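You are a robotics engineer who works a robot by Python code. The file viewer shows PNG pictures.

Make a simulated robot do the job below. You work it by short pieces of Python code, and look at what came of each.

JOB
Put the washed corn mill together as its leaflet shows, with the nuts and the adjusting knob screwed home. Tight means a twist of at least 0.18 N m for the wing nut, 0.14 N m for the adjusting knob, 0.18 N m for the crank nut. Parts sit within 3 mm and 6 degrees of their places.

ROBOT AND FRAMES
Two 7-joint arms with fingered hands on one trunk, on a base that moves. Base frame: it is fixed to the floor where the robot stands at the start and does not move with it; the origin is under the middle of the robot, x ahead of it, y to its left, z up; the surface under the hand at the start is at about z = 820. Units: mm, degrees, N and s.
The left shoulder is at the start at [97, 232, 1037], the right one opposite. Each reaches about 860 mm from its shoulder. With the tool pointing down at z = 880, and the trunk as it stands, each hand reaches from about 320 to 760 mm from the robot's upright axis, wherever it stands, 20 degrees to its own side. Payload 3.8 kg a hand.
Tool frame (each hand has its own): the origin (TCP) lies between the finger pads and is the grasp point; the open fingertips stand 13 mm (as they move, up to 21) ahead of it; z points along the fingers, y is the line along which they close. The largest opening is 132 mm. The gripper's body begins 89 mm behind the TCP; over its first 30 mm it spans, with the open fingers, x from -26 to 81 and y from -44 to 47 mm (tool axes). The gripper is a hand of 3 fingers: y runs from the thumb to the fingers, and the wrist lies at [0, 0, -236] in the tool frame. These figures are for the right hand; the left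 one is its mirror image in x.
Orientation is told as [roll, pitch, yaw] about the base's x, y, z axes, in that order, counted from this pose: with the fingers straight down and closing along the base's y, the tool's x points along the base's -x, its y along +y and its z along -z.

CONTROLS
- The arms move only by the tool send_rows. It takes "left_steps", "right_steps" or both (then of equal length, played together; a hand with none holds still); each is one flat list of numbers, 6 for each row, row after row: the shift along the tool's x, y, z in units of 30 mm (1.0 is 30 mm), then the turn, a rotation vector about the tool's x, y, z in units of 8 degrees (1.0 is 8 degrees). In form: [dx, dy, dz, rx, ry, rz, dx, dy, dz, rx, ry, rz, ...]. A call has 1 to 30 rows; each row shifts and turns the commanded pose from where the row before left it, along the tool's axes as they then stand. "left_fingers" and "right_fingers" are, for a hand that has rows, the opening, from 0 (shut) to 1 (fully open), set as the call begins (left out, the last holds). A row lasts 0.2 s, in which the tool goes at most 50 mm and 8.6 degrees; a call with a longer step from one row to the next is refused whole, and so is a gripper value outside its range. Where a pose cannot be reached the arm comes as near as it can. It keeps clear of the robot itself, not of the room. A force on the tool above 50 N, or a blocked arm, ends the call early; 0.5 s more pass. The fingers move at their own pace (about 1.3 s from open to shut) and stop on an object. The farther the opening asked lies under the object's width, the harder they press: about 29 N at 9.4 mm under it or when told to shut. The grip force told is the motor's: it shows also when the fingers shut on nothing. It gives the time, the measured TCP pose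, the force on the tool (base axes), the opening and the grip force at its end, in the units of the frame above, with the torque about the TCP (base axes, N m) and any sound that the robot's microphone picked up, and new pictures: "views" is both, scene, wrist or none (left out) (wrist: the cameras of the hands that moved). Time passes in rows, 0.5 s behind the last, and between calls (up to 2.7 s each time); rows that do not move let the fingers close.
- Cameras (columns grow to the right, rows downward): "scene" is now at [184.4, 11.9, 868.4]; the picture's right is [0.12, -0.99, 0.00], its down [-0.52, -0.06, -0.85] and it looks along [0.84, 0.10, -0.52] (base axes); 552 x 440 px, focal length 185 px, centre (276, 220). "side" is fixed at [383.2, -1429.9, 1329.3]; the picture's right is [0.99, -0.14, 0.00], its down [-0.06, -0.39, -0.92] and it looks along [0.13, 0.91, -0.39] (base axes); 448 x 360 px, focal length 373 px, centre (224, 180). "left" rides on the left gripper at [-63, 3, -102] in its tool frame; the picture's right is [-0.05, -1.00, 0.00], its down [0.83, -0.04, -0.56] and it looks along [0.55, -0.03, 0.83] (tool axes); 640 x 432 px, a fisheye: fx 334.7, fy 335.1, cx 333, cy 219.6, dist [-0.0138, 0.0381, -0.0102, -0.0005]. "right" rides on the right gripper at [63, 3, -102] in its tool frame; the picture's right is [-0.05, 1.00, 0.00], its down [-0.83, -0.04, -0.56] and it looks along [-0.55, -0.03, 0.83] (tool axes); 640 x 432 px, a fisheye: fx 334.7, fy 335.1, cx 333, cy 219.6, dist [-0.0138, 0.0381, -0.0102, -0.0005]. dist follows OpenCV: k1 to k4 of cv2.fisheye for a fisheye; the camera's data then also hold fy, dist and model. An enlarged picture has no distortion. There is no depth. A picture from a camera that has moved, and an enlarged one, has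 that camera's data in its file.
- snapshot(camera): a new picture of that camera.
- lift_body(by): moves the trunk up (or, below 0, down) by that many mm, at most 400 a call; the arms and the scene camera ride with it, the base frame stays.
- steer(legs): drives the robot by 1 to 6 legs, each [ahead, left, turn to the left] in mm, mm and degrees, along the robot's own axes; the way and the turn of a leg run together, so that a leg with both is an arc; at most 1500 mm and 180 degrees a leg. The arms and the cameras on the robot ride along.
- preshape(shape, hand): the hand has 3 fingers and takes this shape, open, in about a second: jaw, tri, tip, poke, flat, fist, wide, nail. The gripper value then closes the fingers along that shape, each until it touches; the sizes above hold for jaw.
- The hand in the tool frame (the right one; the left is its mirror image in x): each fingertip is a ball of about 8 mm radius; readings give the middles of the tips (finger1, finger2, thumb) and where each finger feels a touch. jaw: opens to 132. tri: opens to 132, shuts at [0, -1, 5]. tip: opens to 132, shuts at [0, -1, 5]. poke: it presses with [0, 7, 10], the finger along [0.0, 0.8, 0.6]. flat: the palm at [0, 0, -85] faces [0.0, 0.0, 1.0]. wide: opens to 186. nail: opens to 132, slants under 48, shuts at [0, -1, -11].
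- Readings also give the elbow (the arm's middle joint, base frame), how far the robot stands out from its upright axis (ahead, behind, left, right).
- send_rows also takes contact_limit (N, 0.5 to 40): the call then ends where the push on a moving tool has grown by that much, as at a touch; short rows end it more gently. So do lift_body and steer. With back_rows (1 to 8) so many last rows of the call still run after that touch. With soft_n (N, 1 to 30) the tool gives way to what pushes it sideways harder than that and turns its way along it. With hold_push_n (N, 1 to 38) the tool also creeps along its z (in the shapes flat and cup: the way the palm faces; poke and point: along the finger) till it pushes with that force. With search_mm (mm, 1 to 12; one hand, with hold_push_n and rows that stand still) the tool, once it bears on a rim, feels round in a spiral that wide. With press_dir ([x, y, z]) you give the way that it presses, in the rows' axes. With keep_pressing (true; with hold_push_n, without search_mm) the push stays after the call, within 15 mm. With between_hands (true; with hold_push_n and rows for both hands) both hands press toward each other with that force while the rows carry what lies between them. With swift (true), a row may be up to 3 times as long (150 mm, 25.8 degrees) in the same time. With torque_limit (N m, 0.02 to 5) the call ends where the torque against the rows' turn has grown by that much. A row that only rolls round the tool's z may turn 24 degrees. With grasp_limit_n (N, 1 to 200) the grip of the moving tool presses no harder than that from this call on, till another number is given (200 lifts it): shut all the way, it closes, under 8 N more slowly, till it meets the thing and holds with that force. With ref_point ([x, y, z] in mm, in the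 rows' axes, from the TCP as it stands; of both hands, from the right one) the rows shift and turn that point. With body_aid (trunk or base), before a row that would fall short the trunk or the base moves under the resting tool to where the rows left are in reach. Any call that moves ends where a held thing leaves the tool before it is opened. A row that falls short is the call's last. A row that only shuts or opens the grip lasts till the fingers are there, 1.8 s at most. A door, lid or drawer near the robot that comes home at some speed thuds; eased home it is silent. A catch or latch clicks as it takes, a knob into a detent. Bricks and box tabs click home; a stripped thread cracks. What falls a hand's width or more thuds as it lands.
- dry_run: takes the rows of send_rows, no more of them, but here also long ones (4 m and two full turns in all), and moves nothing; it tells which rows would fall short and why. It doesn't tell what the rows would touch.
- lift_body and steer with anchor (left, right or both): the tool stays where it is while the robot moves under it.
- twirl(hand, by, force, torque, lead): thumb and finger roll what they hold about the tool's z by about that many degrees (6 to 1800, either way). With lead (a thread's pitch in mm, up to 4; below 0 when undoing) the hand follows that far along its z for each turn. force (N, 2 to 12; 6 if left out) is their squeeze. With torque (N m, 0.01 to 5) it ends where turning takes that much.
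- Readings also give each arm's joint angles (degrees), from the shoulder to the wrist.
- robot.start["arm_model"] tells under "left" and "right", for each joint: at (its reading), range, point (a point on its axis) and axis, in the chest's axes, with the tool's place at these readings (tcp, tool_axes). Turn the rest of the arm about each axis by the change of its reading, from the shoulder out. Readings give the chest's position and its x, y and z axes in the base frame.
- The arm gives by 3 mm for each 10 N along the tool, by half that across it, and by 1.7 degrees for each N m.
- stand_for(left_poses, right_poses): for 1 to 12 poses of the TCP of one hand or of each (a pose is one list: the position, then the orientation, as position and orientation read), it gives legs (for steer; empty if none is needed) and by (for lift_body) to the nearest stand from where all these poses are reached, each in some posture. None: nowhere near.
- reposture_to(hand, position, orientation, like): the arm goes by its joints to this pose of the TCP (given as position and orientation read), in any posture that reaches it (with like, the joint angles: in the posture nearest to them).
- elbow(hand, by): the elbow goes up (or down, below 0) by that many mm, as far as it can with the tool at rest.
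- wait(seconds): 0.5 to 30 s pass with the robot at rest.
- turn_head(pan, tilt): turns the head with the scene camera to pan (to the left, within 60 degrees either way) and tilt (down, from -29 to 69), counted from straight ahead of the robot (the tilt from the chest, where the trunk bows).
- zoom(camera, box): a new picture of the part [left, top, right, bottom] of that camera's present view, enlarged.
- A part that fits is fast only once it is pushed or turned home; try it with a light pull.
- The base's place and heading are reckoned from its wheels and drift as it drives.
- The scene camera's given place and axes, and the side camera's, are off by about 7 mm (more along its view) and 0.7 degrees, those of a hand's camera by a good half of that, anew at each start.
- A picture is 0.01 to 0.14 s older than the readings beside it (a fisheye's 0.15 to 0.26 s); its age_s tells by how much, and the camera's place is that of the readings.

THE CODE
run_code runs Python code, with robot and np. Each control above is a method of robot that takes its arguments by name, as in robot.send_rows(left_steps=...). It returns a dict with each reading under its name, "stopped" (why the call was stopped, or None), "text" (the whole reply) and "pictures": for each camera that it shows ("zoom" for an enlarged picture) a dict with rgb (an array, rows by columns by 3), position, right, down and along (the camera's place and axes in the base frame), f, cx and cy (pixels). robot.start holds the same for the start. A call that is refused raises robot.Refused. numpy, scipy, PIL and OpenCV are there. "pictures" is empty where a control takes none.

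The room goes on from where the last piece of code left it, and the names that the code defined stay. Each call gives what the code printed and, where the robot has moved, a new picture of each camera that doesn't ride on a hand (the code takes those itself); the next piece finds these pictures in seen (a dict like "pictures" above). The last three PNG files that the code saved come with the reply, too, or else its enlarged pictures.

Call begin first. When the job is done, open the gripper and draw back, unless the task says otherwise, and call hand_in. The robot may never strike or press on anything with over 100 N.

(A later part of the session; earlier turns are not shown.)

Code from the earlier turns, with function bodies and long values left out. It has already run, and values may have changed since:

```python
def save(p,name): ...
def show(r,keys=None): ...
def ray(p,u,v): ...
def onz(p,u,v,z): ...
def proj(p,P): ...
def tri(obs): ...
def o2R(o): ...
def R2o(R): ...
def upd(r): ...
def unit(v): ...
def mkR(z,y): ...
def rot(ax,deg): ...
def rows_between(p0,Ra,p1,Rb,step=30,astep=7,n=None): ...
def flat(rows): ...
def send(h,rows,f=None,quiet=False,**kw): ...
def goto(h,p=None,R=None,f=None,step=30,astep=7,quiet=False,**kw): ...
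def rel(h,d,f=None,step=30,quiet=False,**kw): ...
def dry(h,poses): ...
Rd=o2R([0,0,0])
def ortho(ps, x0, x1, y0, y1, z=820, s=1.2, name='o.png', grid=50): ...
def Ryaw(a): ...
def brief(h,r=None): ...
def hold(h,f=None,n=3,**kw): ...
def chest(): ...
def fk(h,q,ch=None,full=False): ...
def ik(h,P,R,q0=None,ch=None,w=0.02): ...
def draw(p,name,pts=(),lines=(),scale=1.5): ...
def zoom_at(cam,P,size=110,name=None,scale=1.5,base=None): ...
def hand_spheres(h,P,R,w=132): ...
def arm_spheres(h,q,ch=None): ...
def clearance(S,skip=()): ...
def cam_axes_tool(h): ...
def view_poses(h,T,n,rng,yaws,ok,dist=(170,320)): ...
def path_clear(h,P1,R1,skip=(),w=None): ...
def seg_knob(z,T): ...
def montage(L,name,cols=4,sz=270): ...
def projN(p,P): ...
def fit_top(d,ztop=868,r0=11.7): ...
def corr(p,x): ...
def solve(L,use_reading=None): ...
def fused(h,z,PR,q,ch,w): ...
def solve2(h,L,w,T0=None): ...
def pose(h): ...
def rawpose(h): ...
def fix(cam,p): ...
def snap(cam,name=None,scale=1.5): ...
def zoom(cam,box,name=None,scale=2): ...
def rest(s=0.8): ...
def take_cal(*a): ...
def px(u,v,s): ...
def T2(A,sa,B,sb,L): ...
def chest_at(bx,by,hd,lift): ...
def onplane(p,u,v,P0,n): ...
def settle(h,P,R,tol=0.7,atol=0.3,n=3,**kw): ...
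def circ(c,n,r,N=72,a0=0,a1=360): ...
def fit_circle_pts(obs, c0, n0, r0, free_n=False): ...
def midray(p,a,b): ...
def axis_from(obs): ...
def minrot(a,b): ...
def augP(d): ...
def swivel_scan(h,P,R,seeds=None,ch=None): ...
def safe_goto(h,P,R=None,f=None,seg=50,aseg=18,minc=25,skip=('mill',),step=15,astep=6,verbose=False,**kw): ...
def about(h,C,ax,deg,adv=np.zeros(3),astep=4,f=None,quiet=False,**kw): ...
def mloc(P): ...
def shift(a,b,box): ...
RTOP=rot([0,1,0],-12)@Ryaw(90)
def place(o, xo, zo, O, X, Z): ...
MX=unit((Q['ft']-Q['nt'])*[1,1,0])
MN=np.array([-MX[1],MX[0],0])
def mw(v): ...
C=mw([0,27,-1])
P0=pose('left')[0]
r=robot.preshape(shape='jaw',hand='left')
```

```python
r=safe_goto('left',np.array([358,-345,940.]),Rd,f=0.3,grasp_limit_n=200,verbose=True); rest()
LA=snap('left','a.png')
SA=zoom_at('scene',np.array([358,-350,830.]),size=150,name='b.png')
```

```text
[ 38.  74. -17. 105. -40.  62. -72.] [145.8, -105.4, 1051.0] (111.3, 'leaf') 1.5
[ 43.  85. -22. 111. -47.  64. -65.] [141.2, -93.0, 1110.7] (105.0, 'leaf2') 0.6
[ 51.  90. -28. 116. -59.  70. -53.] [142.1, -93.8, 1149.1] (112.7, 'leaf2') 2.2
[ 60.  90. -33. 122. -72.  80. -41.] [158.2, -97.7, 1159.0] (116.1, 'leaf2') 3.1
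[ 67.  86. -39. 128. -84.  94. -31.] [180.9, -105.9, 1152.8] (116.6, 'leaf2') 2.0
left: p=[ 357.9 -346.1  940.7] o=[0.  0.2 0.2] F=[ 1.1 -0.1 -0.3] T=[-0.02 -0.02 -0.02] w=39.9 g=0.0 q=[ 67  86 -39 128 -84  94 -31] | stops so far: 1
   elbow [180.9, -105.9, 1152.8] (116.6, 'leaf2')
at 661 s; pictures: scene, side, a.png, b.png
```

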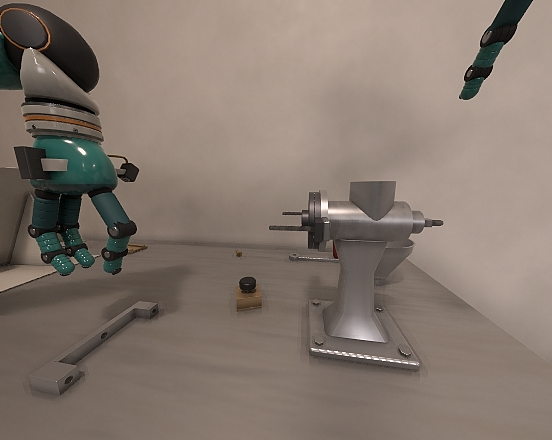

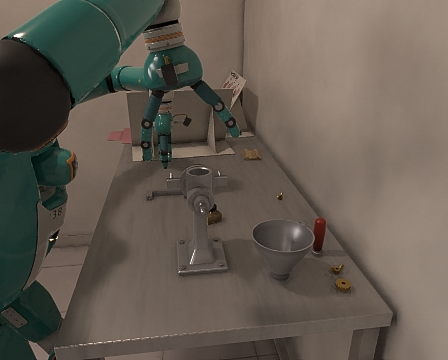

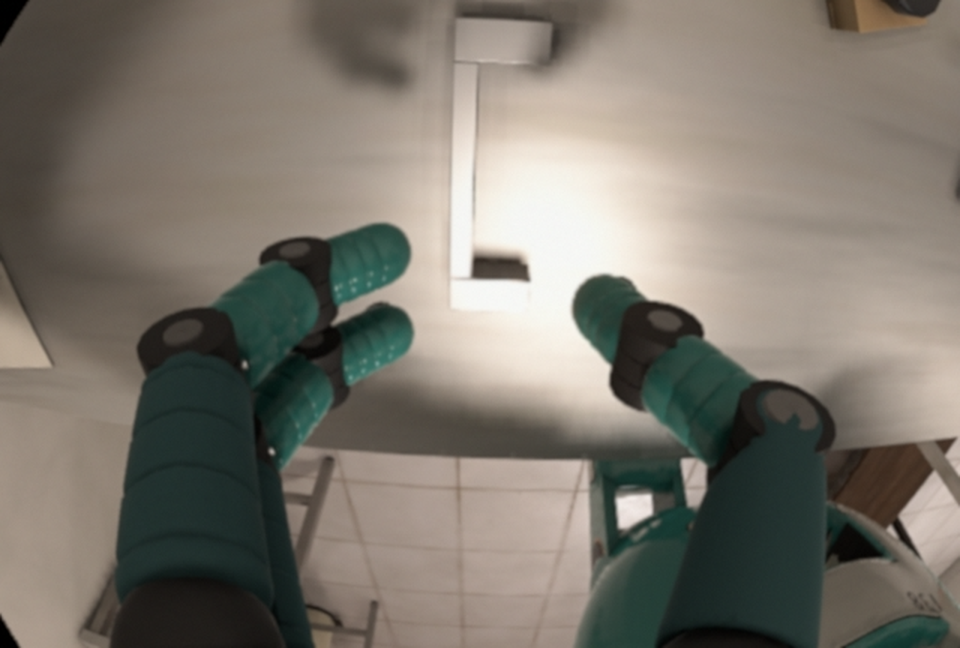

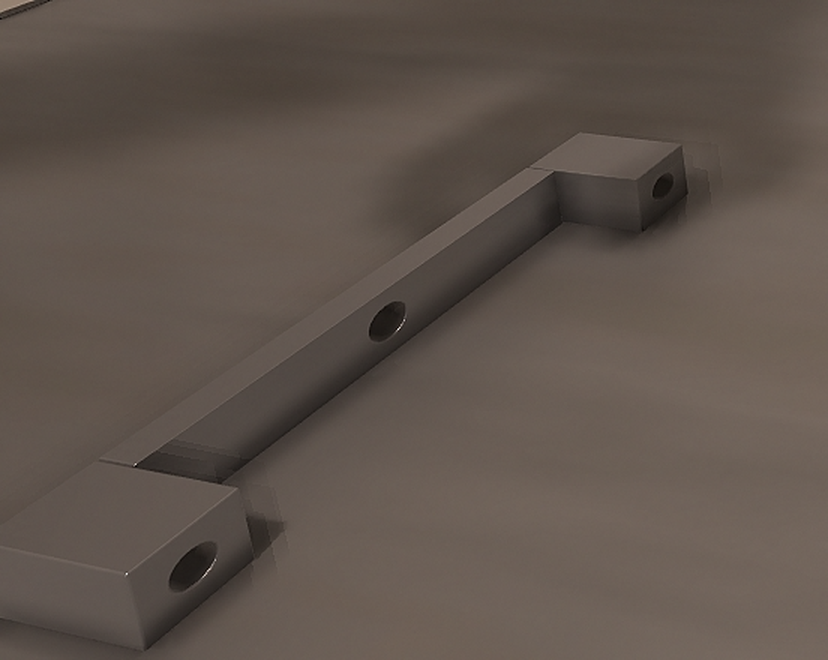

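```python
LZ=zoom_at('left',np.array([358,-350,838.]),size=230,name='a.png')
for n,(u,v) in dict(far_out=(580,132),far_leg=(682,142),far_legin=(639,179),near_leg_in=(239,489),near_leg=(127,574)).items():
    print(n,onz(SA,*px(u,v,1.5),838))
```

```text
far_out [ 426.27 -329.01  838.  ]
far_leg [ 427.29 -365.93  838.  ]
far_legin [ 409.34 -367.52  838.  ]
near_leg_in [ 310.38 -368.06  838.  ]
near_leg [ 293.16 -367.72  838.  ]
at 661 s; pictures: a.png
```

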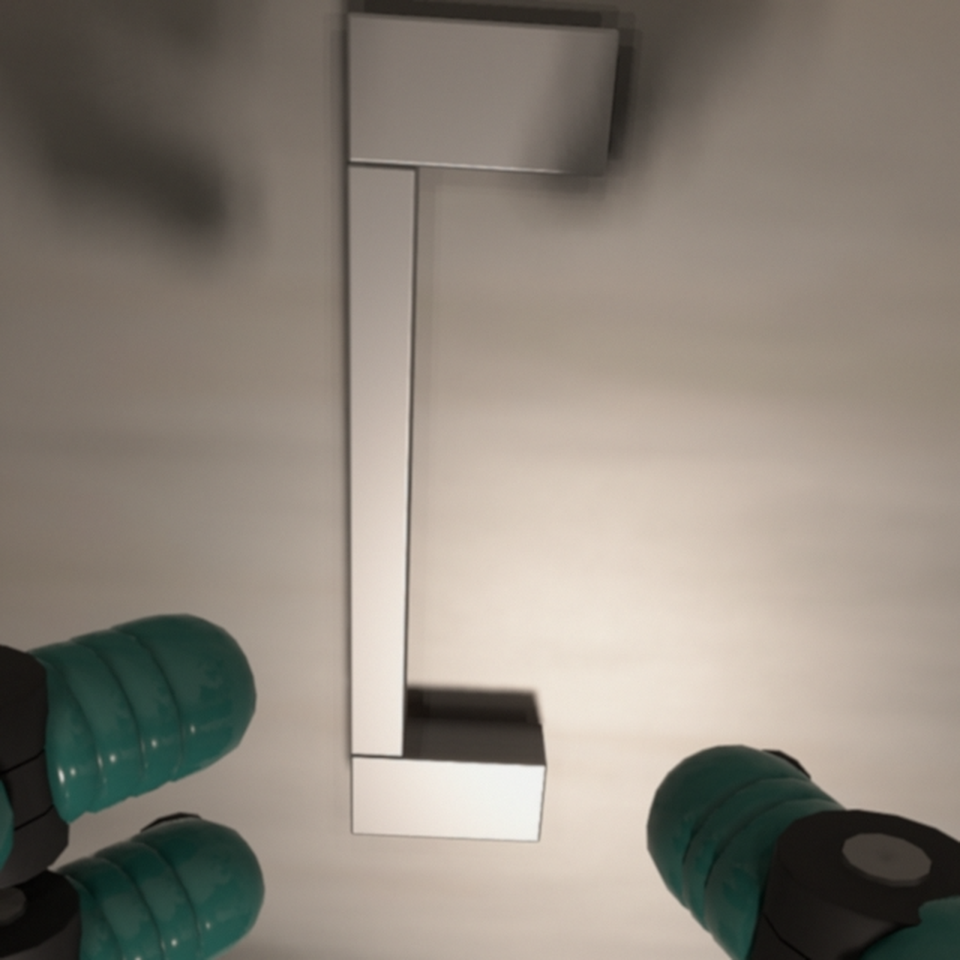

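```python
pts={}
for n,(u,v) in dict(A=(349,14),B=(618,29),Bi=(606,174),C=(353,834),D=(539,841),Di=(545,765),Ai=(417,168),Ci=(403,756)).items():
    pts[n]=onz(LZ,*px(u,v,1.5),837.7); print(n,pts[n])
T2(LZ,1.5,SA,1.5,{'A':((349,14),(580,132)),'B':((618,29),(682,142)),'Bi':((606,174),(639,179)),'Di':((545,765),(239,489)),'D':((539,841),(127,574))})
```

```text
A [ 427.35 -327.85  837.7 ]
B [ 427.84 -365.4   837.7 ]
Bi [ 410.29 -365.84  837.7 ]
C [ 293.28 -328.98  837.7 ]
D [ 293.91 -366.37  837.7 ]
Di [ 311.23 -365.98  837.7 ]
Ai [ 409.42 -337.92  837.7 ]
Ci [ 311.53 -338.52  837.7 ]
A [ 427.34 -327.79  837.16] [0.03, 0.03]
B [ 427.83 -365.4   837.58] [0.02, 0.02]
Bi [ 410.4  -366.05  836.96] [0.2, 0.2]
Di [ 311.03 -366.24  836.82] [0.3, 0.3]
D [ 293.63 -366.48  837.12] [0.09, 0.09]
at 661 s; pictures: none, as the robot has not moved
```

```python
RB=rot([0,0,1],0.45)@Rd
PB=np.array([360.5,-333.3,834.5])
r=goto('left',PB+[0,0,30],RB,f=0.25,step=15)
settle('left',PB+[0,0,30],RB)
r=goto('left',PB,RB,step=4,contact_limit=5); rest()
print(pose('left')[0]-PB)
LA=snap('left','a.png')
SA=zoom_at('scene',PB,size=90,name='b.png')
```

```text
left: p=[ 360.8 -331.   864.6] o=[ 0.3 -0.2  0.2] F=[ 0.   1.  -0.5] T=[ 0.04 -0.05  0.  ] w=33.0 g=0.2 q=[ 57  85 -43 127 -96  86 -34] | stops so far: 1
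err [-0.95  0.    0.43] [ 0.37 -0.11  0.22]
left: p=[ 360.3 -334.   836. ] o=[-0.3  0.3  0.3] F=[ 1.1 -0.4  1.5] T=[ 0.02  0.01 -0.01] w=33.0 g=0.0 q=[ 55  82 -45 125 -99  84 -34] | left_touch: [[-14.1, 22.9, 14.9], [10.0, 23.5, 14.3], -] | stops so far: 1
[ 0.26 -0.26  0.19]
at 667 s; pictures: scene, side, a.png, b.png
```

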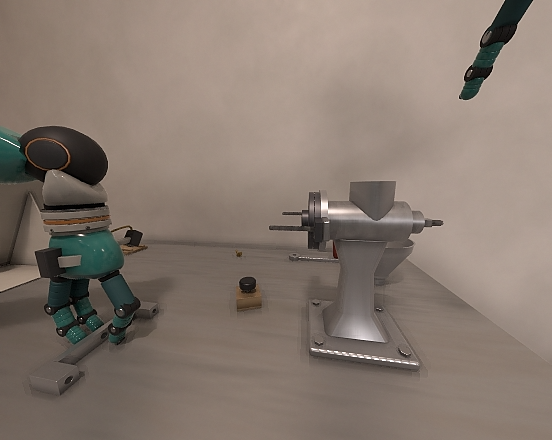

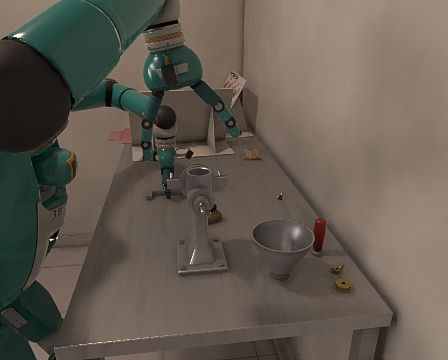

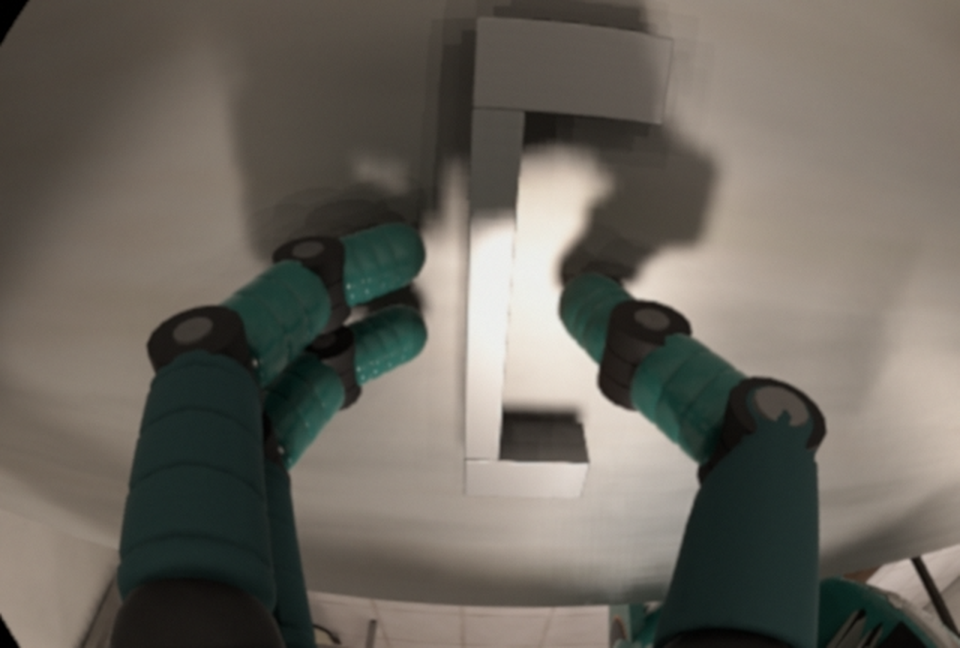

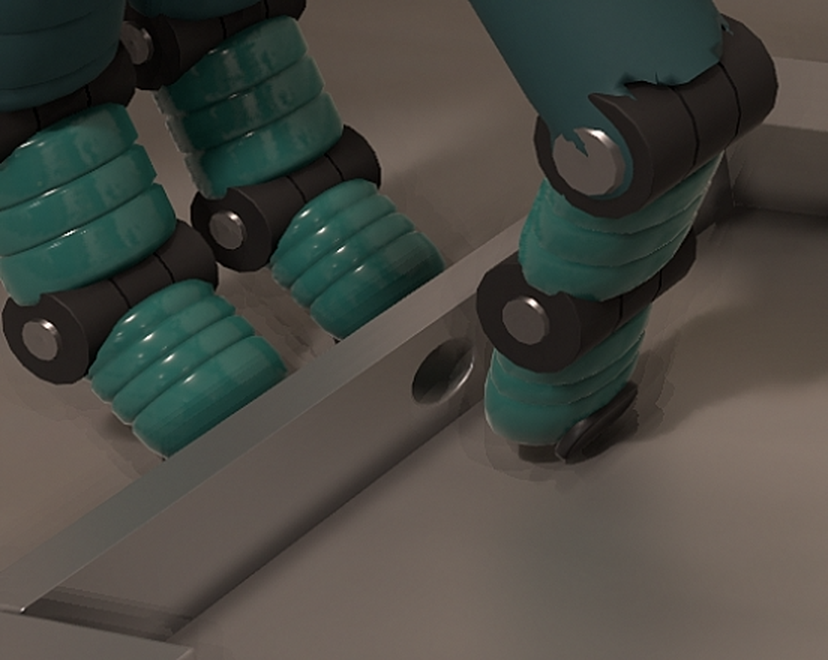

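```python
r=rel('left',[0,0,0.6])
r=hold('left',f=0.0,n=6)
r=rel('left',[0,0,20],step=5)
r=goto('left',np.array([400,-420,995.]),RB,step=20)
RM=mkR([0,0,-1],MN)
print(R2o(RM))
r=goto('left',mw([0,100,2]),RM,step=20); rest()
LA=snap('left','a.png')
SA=zoom_at('scene',mw([0,75,0]),size=100,name='b.png')
```

```text
left: p=[ 360.1 -333.7  835.8] o=[-0.2  0.3  0.3] F=[ 0.1 -0.5  0.2] T=[ 0.04 -0.01  0.01] w=33.5 g=0.0 q=[ 55  82 -45 125 -99  84 -34] | left_touch: [[-14.3, 22.9, 13.8], [8.9, 24.4, 14.5], -] | stops so far: 1
left: p=[ 360.7 -333.5  834.9] o=[-0.2  0.1  0.4] F=[-0.5 -0.4  0.4] T=[0.   0.05 0.01] w=6.8 g=29.1 q=[ 55  82 -45 125 -99  84 -34] | left_touch: [[-11.6, 5.0, 3.4], [11.1, 3.8, 3.4], [-0.3, -4.8, 1.8]] | stops so far: 1
left: p=[ 360.  -333.8  855.8] o=[-0.2  0.2  0.4] F=[-0.5 -0.2 -1.1] T=[0.01 0.01 0.02] w=6.8 g=29.2 q=[ 56  84 -44 126 -96  85 -34] | left_touch: [[-11.5, 5.4, 3.4], [10.9, 4.2, 3.7], [-0.2, -3.8, 2.3]] | stops so far: 1
left: p=[ 399.8 -419.6  994.7] o=[-0.1 -0.1  0.3] F=[ 0.7  0.2 -1.7] T=[ 0.01 -0.02  0.03] w=6.9 g=29.1 q=[ 89  72 -49 119 -80 102 -22] | left_touch: [[-11.6, 5.2, 3.9], [11.0, 3.7, 4.0], [-0.3, -5.0, 2.9]] | stops so far: 1
[0.   0.   1.02]
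left: p=[ 437.6 -535.7  992.8] o=[0.1 0.  0.9] F=[ 0.4 -0.4 -2.6] T=[ 0.03  0.01 -0.02] w=6.9 g=28.9 q=[100  52 -58 106 -84 102 -14] | left_touch: [[-12.0, 4.8, 4.0], [11.3, 4.2, 4.2], [0.4, -5.4, 1.7]] | stops so far: 1
at 676 s; pictures: scene, side, a.png, b.png
```

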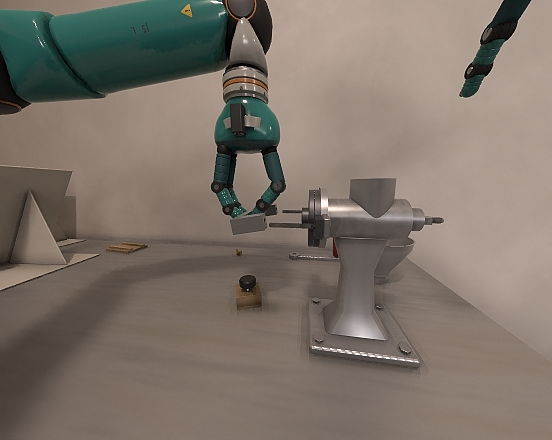

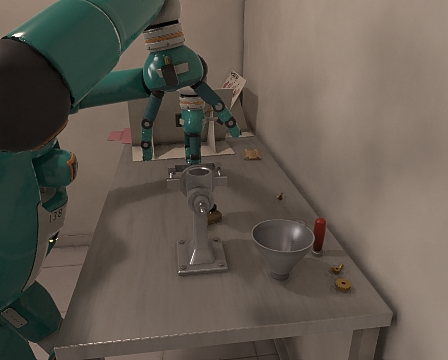

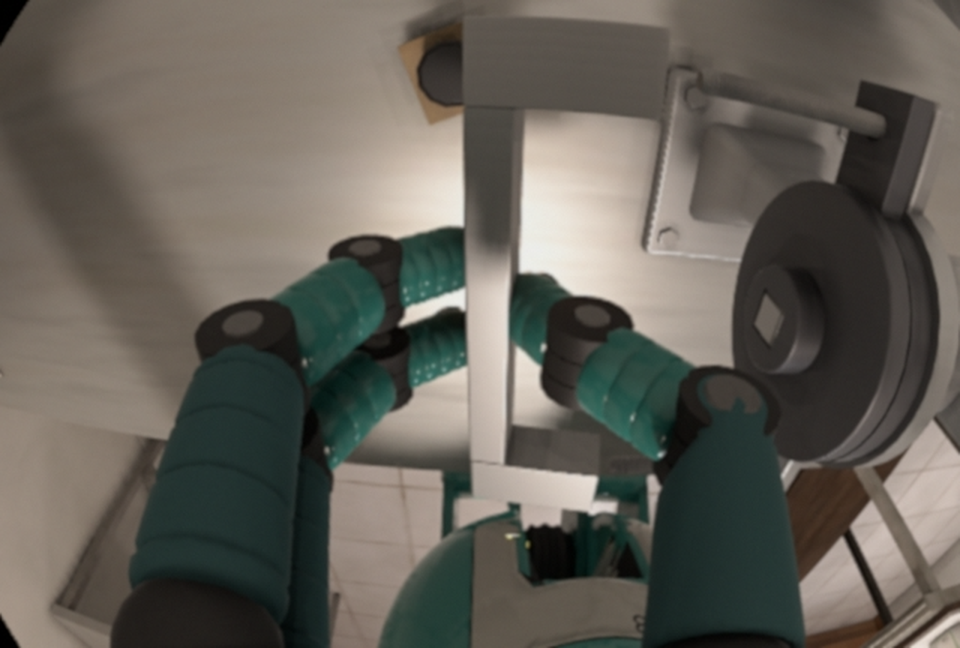

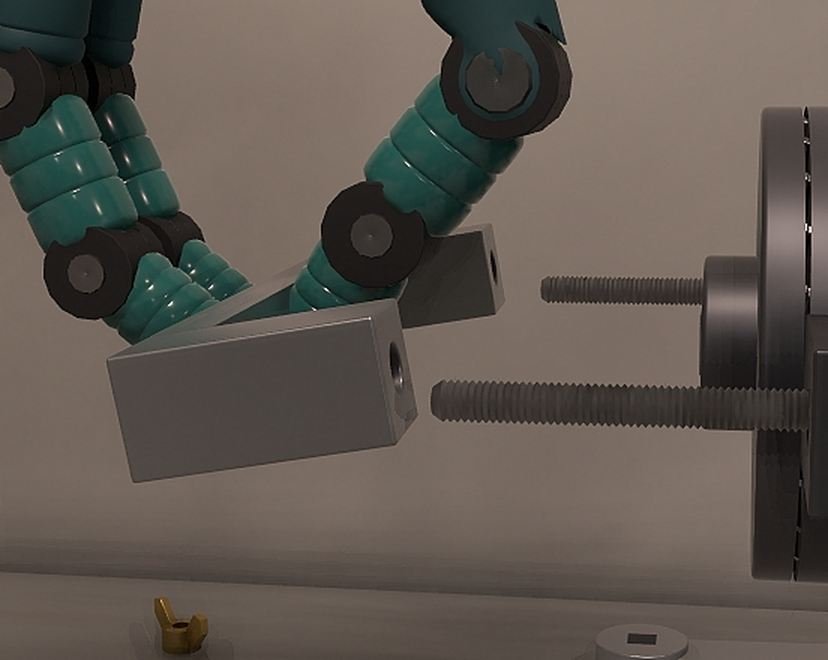

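```python
LZ1=zoom_at('left',mw([55,80,8]),size=200,name='a.png')
LZ2=zoom_at('left',mw([-55,80,8]),size=130,name='b.png')
SA=zoom_at('scene',mw([0,80,0]),size=75,name='c.png')
PG,RG=pose('left')
```

```text
at 676 s; pictures: a.png, b.png, c.png
```

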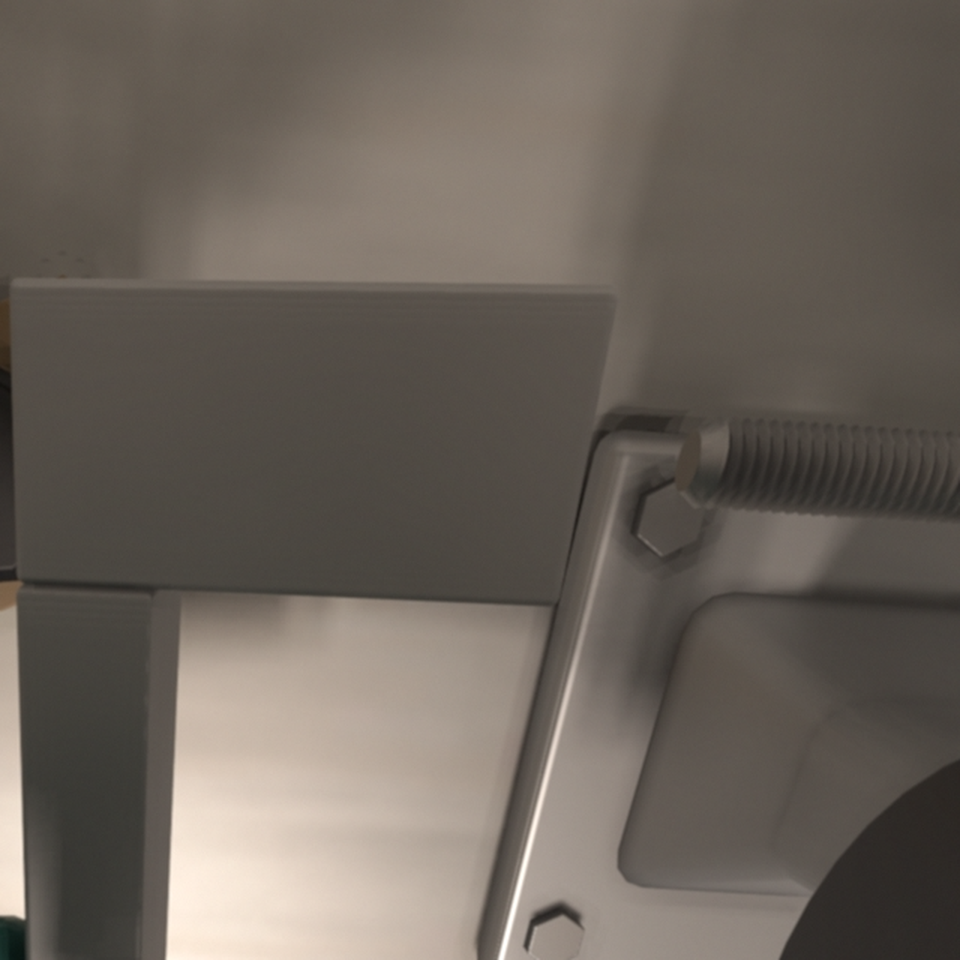

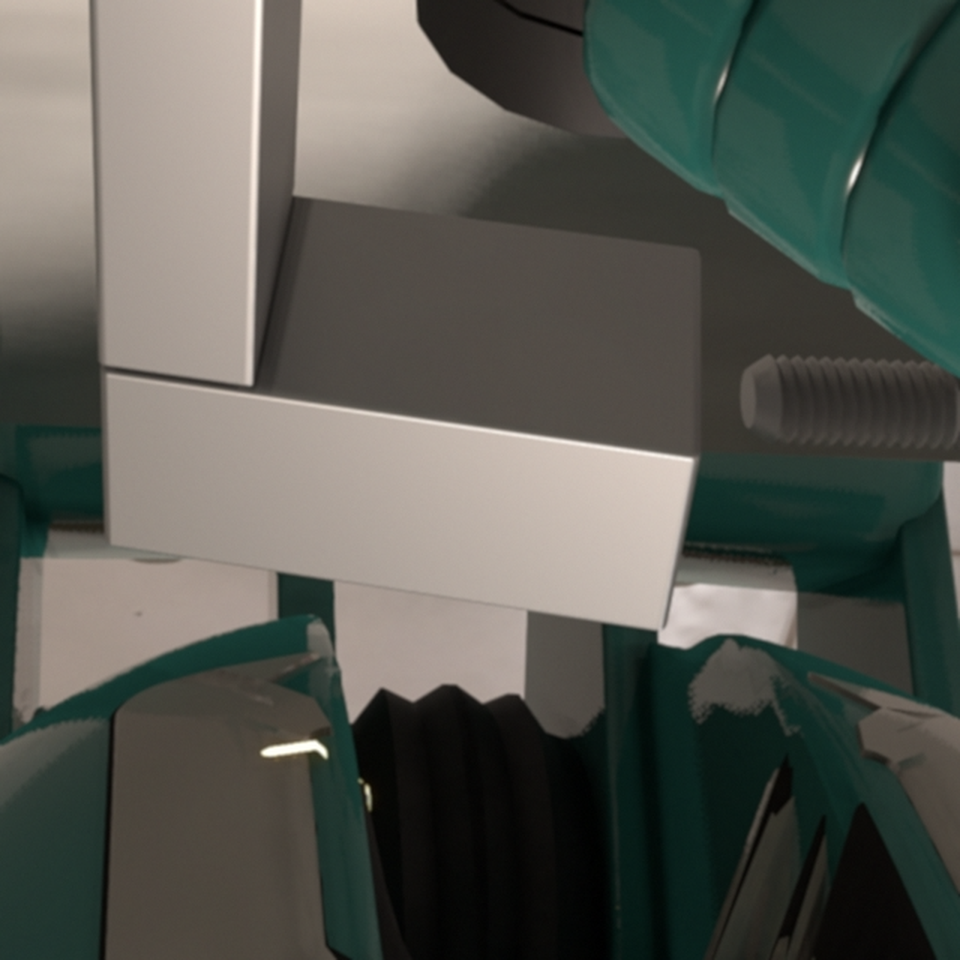

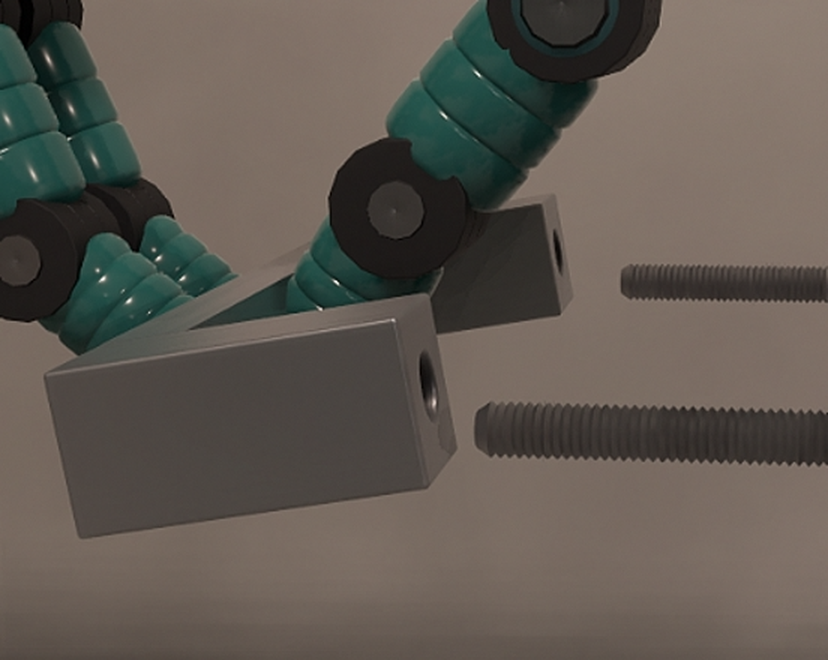

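```python
from scipy.optimize import least_squares
from scipy.spatial.transform import Rotation as Rot
def rigid_fit(obs,O0,R0,show=True):
    # obs: list of (pic,scale,model_pt,(u,v))
    def res(x):
        R=Rot.from_rotvec(x[3:]/100).as_matrix()@R0; O=O0+x[:3]
        out=[]
        for pic,s,m,uv in obs:
            W=O+R@np.array(m,float)
            q=np.array(proj(pic,W)).ravel()[:2]
            d=np.linalg.norm(W-np.array(pic['position']))
            out+=list((q-np.array(px(uv[0],uv[1],s)))*d/pic['f'])
        return np.array(out)
    s=least_squares(res,np.zeros(6))
    R=Rot.from_rotvec(s.x[3:]/100).as_matrix()@R0; O=O0+s.x[:3]
    if show: print('rms mm',np.sqrt(np.mean(s.fun**2)).round(2),'max',np.abs(s.fun).max().round(2),'rotvec deg',np.degrees(s.x[3:]/100))
    return O,R
RMILL=np.column_stack([MX,MN,np.cross(MX,MN)])
obs=[(LZ1,1.5,(67,37.5,9),(11,281)),(LZ1,1.5,(67,0,9),(615,290)),(LZ1,1.5,(49,0,9),(560,603)),(LZ1,1.5,(49,37.5,9),(19,583)),
(LZ2,1.5,(-49,37.5,9),(104,371)),(LZ2,1.5,(-67,37.5,9),(109,543)),(LZ2,1.5,(-67,0,9),(664,629)),(LZ2,1.5,(-49,0,9),(696,457)),(LZ2,1.5,(-49,0,-9),(700,250)),
(SA,1.5,(-67,37.5,9),(44,375)),(SA,1.5,(-67,37.5,-9),(81,539)),(SA,1.5,(-67,0,9),(395,319)),(SA,1.5,(-67,0,-9),(428,489)),(SA,1.5,(-49,0,9),(429,294)),(SA,1.5,(-49,0,-9),(457,450)),(SA,1.5,(49,0,9),(543,203)),(SA,1.5,(49,0,-9),(561,316)),(SA,1.5,(67,0,9),(556,194))]
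OB,RBr=rigid_fit(obs,mw([0,65,0]),RMILL)
print(mloc(OB))
T2(LZ1,1.5,SA,1.5,{'far':((689,467),(624,282))}); T2(LZ2,1.5,SA,1.5,{'near':((748,398),(481,430))})
print(mw([58,59.5,0]),mw([-58,59.5,0]))
```

```text
rms mm 0.25 max 0.62 rotvec deg [-9.52 -0.38  2.25]
[ 0.8 67.1  3.9]
far [ 495.94 -576.47  989.87] [0.11, 0.11]
near [ 379.66 -578.1   989.89] [0.09, 0.09]
[ 495.99 -575.7   990.34] [ 380.01 -577.77  990.34]
at 676 s; pictures: none, as the robot has not moved
```

```python
STC=np.array([437.8,-577.3,989.9])
def obj_target(PG,RG,O,R,O2,R2):
    D=R2@R.T
    return O2+D@(PG-O), D@RG
Pt,Rt=obj_target(PG,RG,OB,RBr,STC+MN*3,RMILL)
print(Pt,R2o(Rt))
Orel=RG.T@(OB-PG); Rrel=RG.T@RBr
r=goto('left',Pt+MN*5,Rt,step=5,astep=3)
r=goto('left',Pt,Rt,step=2,contact_limit=4)
settle('left',Pt,Rt,tol=0.5); rest()
LZ1=zoom_at('left',mw([55,72,8]),size=200,name='a.png')
LZ2=zoom_at('left',mw([-55,72,8]),size=130,name='b.png')
SA=zoom_at('scene',mw([0,75,0]),size=75,name='c.png')
PG,RG=pose('left'); print(PG-Pt)
```

```text
[ 437.11 -541.36  994.2 ] [ 9.48  0.46 -1.33]
left: p=[ 437.6 -537.1  992.8] o=[ 9.5  0.7 -1. ] F=[ 0.3 -0.2 -1.3] T=[ 0.03 -0.02  0.02] w=7.1 g=29.1 q=[111  50 -71 102 -81 103 -14] | left_touch: [[-12.2, 5.3, 3.9], [10.4, 4.2, 4.4], [-0.5, -5.9, 2.4]] | stops so far: 1
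left: p=[ 437.7 -538.4  994. ] o=[ 9.4  0.5 -1.5] F=[-0.5  0.  -2. ] T=[0.01 0.01 0.  ] w=7.1 g=29.2 q=[112  49 -74 102 -80 100 -15] | left_touch: [[-12.1, 5.1, 3.8], [11.1, 4.5, 3.5], [-0.7, -6.2, 1.8]] | stops so far: 1
err [1.23 0.78 0.97] [ 0.12 -0.03 -0.14]
[1.2  0.74 1.  ]
at 681 s; pictures: scene, side, a.png, b.png, c.png
```

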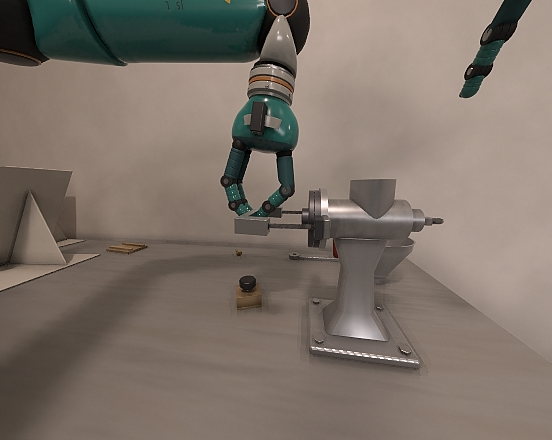

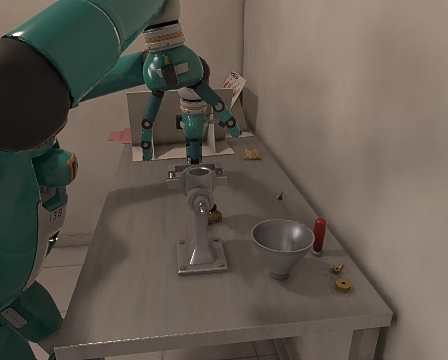

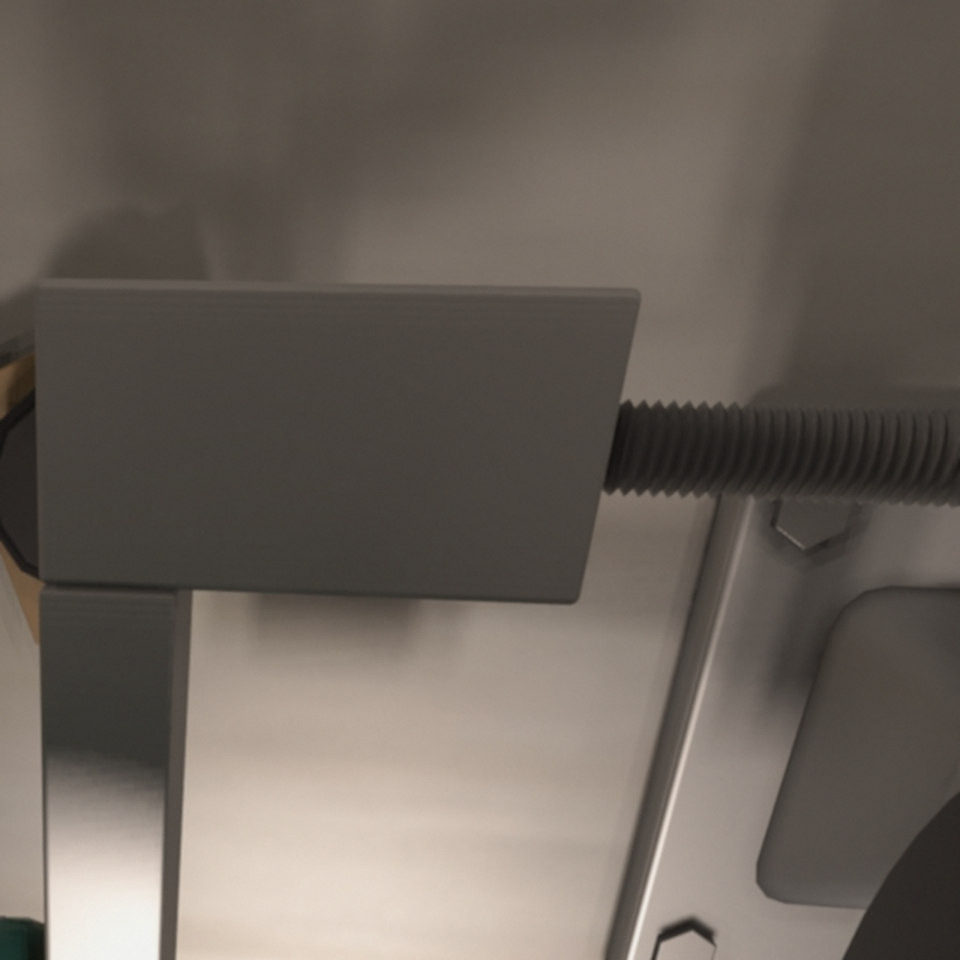

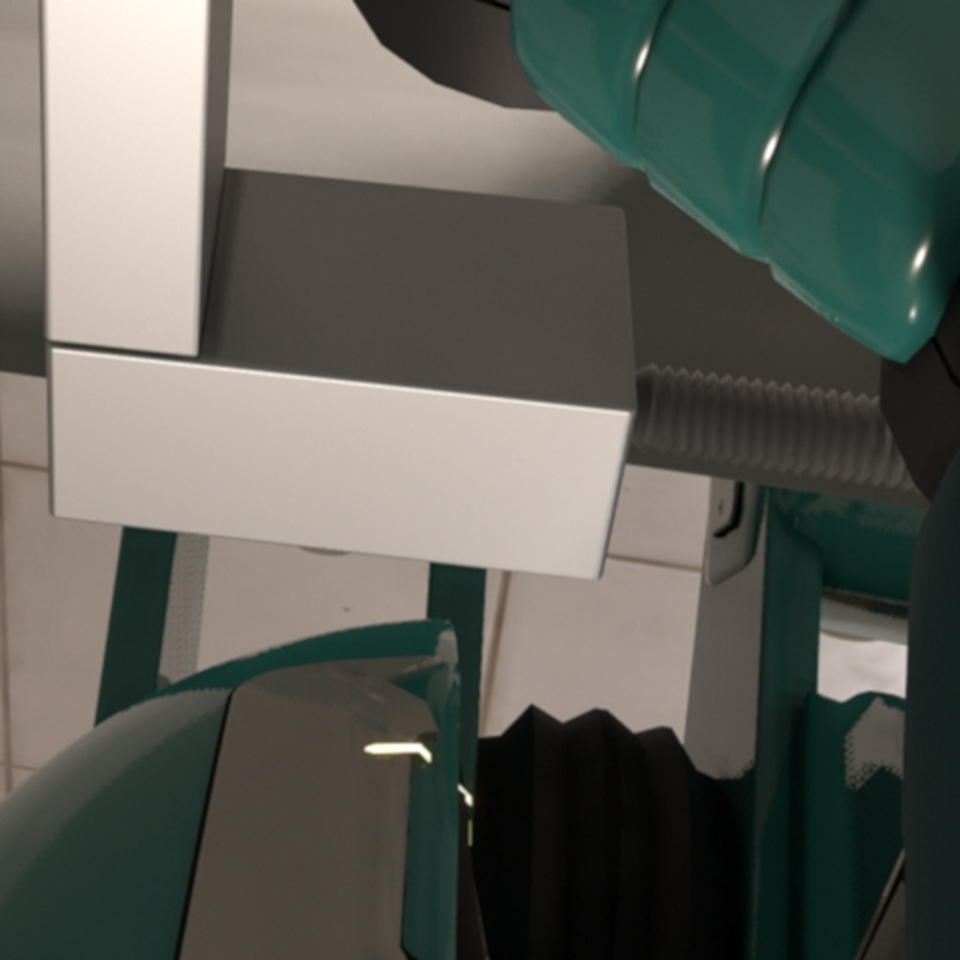

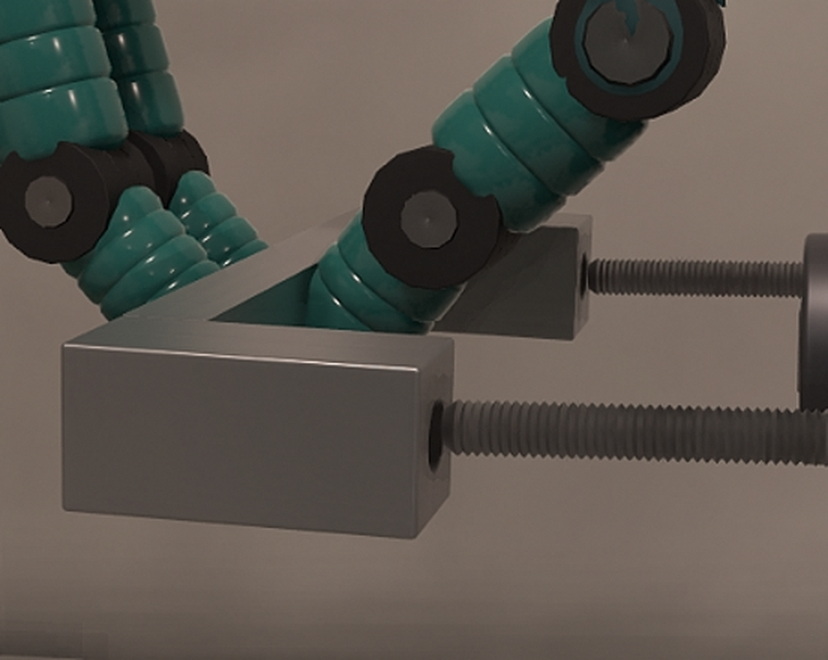

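```python
obs=[(LZ1,1.5,(67,37.5,9),(37,281)),(LZ1,1.5,(67,0,9),(641,290)),(LZ1,1.5,(49,0,9),(578,603)),(LZ1,1.5,(49,37.5,9),(42,583)),
(LZ2,1.5,(-49,37.5,9),(51,346)),(LZ2,1.5,(-67,37.5,9),(52,517)),(LZ2,1.5,(-67,0,9),(601,579)),(LZ2,1.5,(-49,0,9),(633,411)),(LZ2,1.5,(-49,0,-9),(625,208)),
(SA,1.5,(-67,37.5,9),(62,344)),(SA,1.5,(-67,37.5,-9),(63,511)),(SA,1.5,(-67,0,9),(418,369)),(SA,1.5,(-67,0,-9),(416,539)),(SA,1.5,(-49,0,9),(454,338)),(SA,1.5,(49,0,9),(578,229)),(SA,1.5,(49,0,-9),(574,340)),(SA,1.5,(67,0,9),(593,215))]
OB,RBr=rigid_fit(obs,mw([0,65,0]),RMILL)
print(OB-STC)
T2(LZ1,1.5,SA,1.5,{'far':((640,449),(602,276))}); T2(LZ2,1.5,SA,1.5,{'near':((660,410),(462,428))})
print(OB+RBr@[58,-3,0],OB+RBr@[-58,-3,0])
```

```text
rms mm 0.35 max 0.6 rotvec deg [ 2.43 -0.33 -0.21]
[ 0.91  1.96 -0.47]
far [ 496.76 -578.13  989.98] [0.09, 0.09]
near [ 380.29 -579.32  989.88] [0.24, 0.24]
[ 496.75 -577.52  989.67] [ 380.76 -579.15  988.93]
at 681 s; pictures: none, as the robot has not moved
```

```python
Pt,Rt=obj_target(PG,RG,OB,RBr,OB+np.array([-0.25,0,0.6]),RMILL)
r=goto('left',Pt,Rt,step=2,astep=2); rest()
print(pose('left')[0]-Pt)
P0=pose('left')[0]
r=rel('left',-MN*12,step=1.5,contact_limit=5); rest()
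print(r['stopped'], pose('left')[0]-P0)
SA=zoom_at('scene',mw([0,55,20]),size=110,name='c.png')
```

```text
left: p=[ 437.7 -541.7  993.4] o=[ 7.   0.6 -1. ] F=[-0.2 -0.4 -1.8] T=[-0.02  0.01 -0.02] w=6.3 g=29.3 q=[111  50 -73 102 -80  99 -15] | left_touch: [[-11.5, 3.6, 3.6], [11.0, 2.8, 4.2], [0.7, -5.9, 3.0]] | stops so far: 1
[ 0.06 -0.65 -0.67]
left: p=[ 437.2 -554.4  995.5] o=[ 6.9  0.6 -1. ] F=[-0.3  0.  -1.2] T=[ 0.   -0.02  0.  ] w=6.3 g=28.7 q=[112  48 -73 101 -80  99 -14] | left_touch: [[-12.1, 3.8, 4.2], [11.2, 3.4, 3.2], [0.4, -5.5, 3.3]] | stops so far: 1
None [ -0.2  -12.4   -0.03]
at 685 s; pictures: scene, side, c.png
```

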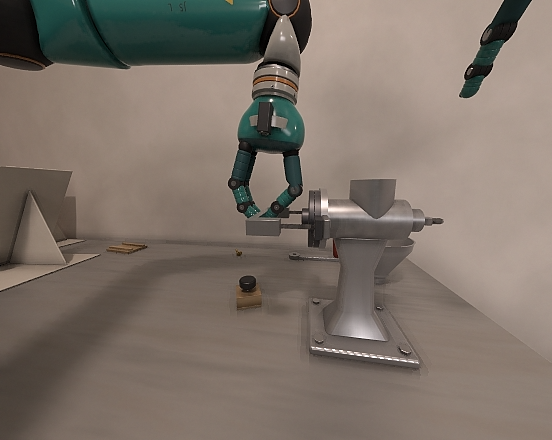

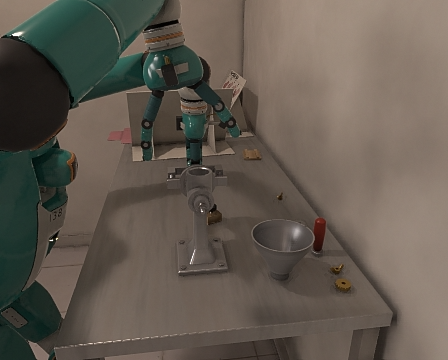

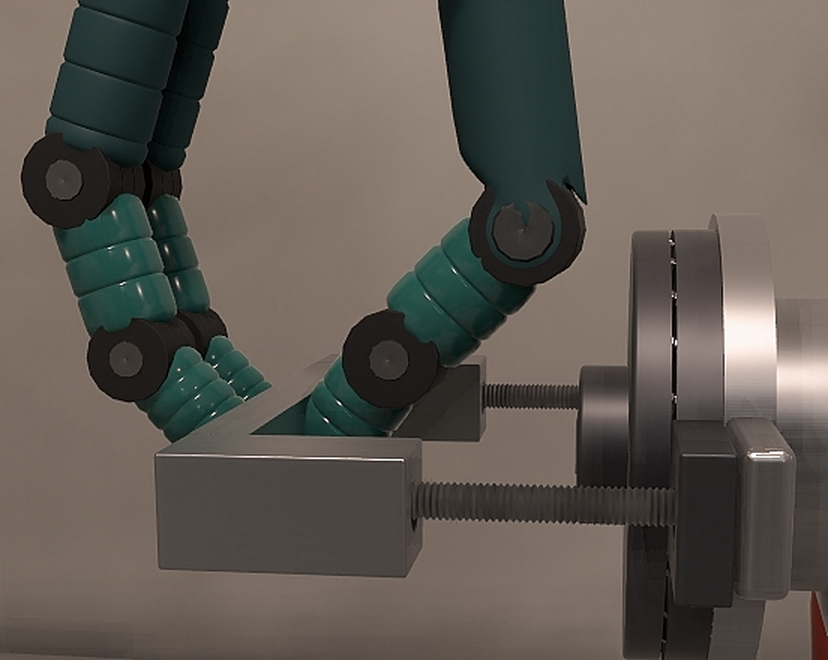

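```python
r=rel('left',-MN*5,step=1.5,contact_limit=6)
P,R=pose('left'); Cc=P+R@[0,0,4]
r=about('left',Cc,MX,-10,adv=-MN*5,astep=2,contact_limit=6); rest()
print(r['stopped'], mloc(pose('left')[0]))
SA=zoom_at('scene',mw([0,55,20]),size=110,name='c.png')
```

```text
left: p=[ 438.3 -559.   994. ] o=[ 6.9  0.6 -1. ] F=[-0.2  0.3 -1.9] T=[ 0.    0.01 -0.03] w=6.3 g=29.0 q=[112  48 -73 100 -80  99 -14] | left_touch: [[-12.2, 4.3, 3.9], [11.1, 3.1, 3.5], [-0.4, -6.3, 2.6]] | stops so far: 1
left: p=[ 438.5 -562.8  993.5] o=[-2.5  0.2 -1.3] F=[ 0.4  0.6 -4.7] T=[ 0.15 -0.01 -0.01] w=5.4 g=29.0 q=[108  53 -69 104 -79  92 -16] | left_touch: [[-12.2, 3.5, 4.0], [11.0, 3.3, 4.0], [0.1, -7.5, 0.6]] | stops so far: 1
None [ 0.6 73.7  3.2]
at 689 s; pictures: scene, side, c.png
```

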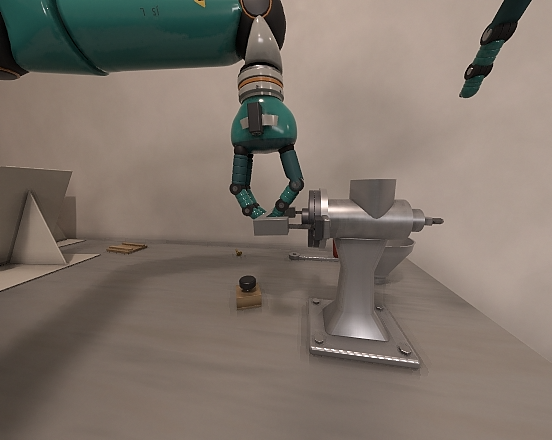

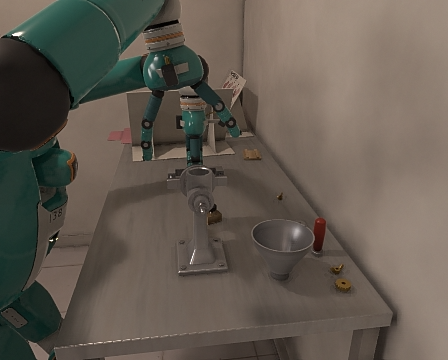

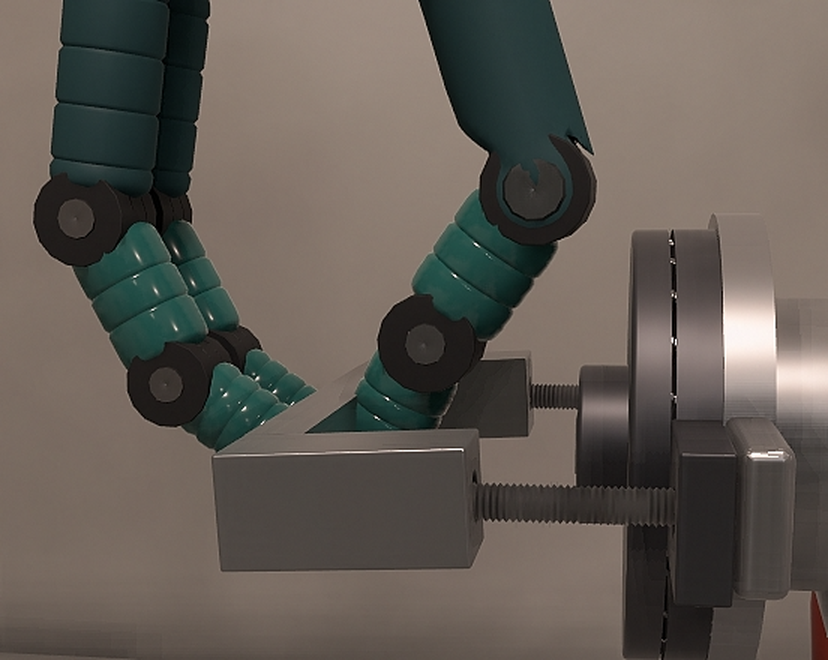

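```python
r=rel('left',-MN*7,step=1.5,contact_limit=7)
r=hold('left',f=0.15,n=5); rest()
SA=zoom_at('scene',mw([0,55,20]),size=110,name='a.png')
r=rel('left',np.array([0,2,25.]),step=4,contact_limit=4); rest()
SA=zoom_at('scene',mw([0,55,20]),size=110,name='c.png')
```

```text
left: p=[ 438.5 -570.1  993.2] o=[-2.8 -0.1 -1.4] F=[ 0.1  1.1 -4.9] T=[0.17 0.   0.  ] w=5.3 g=28.9 q=[108  52 -69 103 -79  92 -15] | left_touch: [[-11.9, 3.0, 4.0], [10.7, 2.6, 3.5], [0.6, -6.8, 0.3]] | stops so far: 1
left: p=[ 438.8 -569.7  994.7] o=[-3.1  0.  -1.3] F=[ 0.4  0.3 -0.7] T=[-0.03 -0.01 -0.01] w=19.2 g=0.1 q=[108  52 -69 103 -79  92 -15] | left_touch: [-, -, [-1.2, -53.1, -32.2]] | stops so far: 1
left: p=[ 437.4 -569.1 1019.4] o=[-3.   0.  -1.4] F=[ 0.6 -0.6  0. ] T=[-0.04 -0.03  0.02] w=19.7 g=0.1 q=[110  52 -68 102 -77  94 -16] | stops so far: 1
at 696 s; pictures: scene, side, a.png, c.png
```

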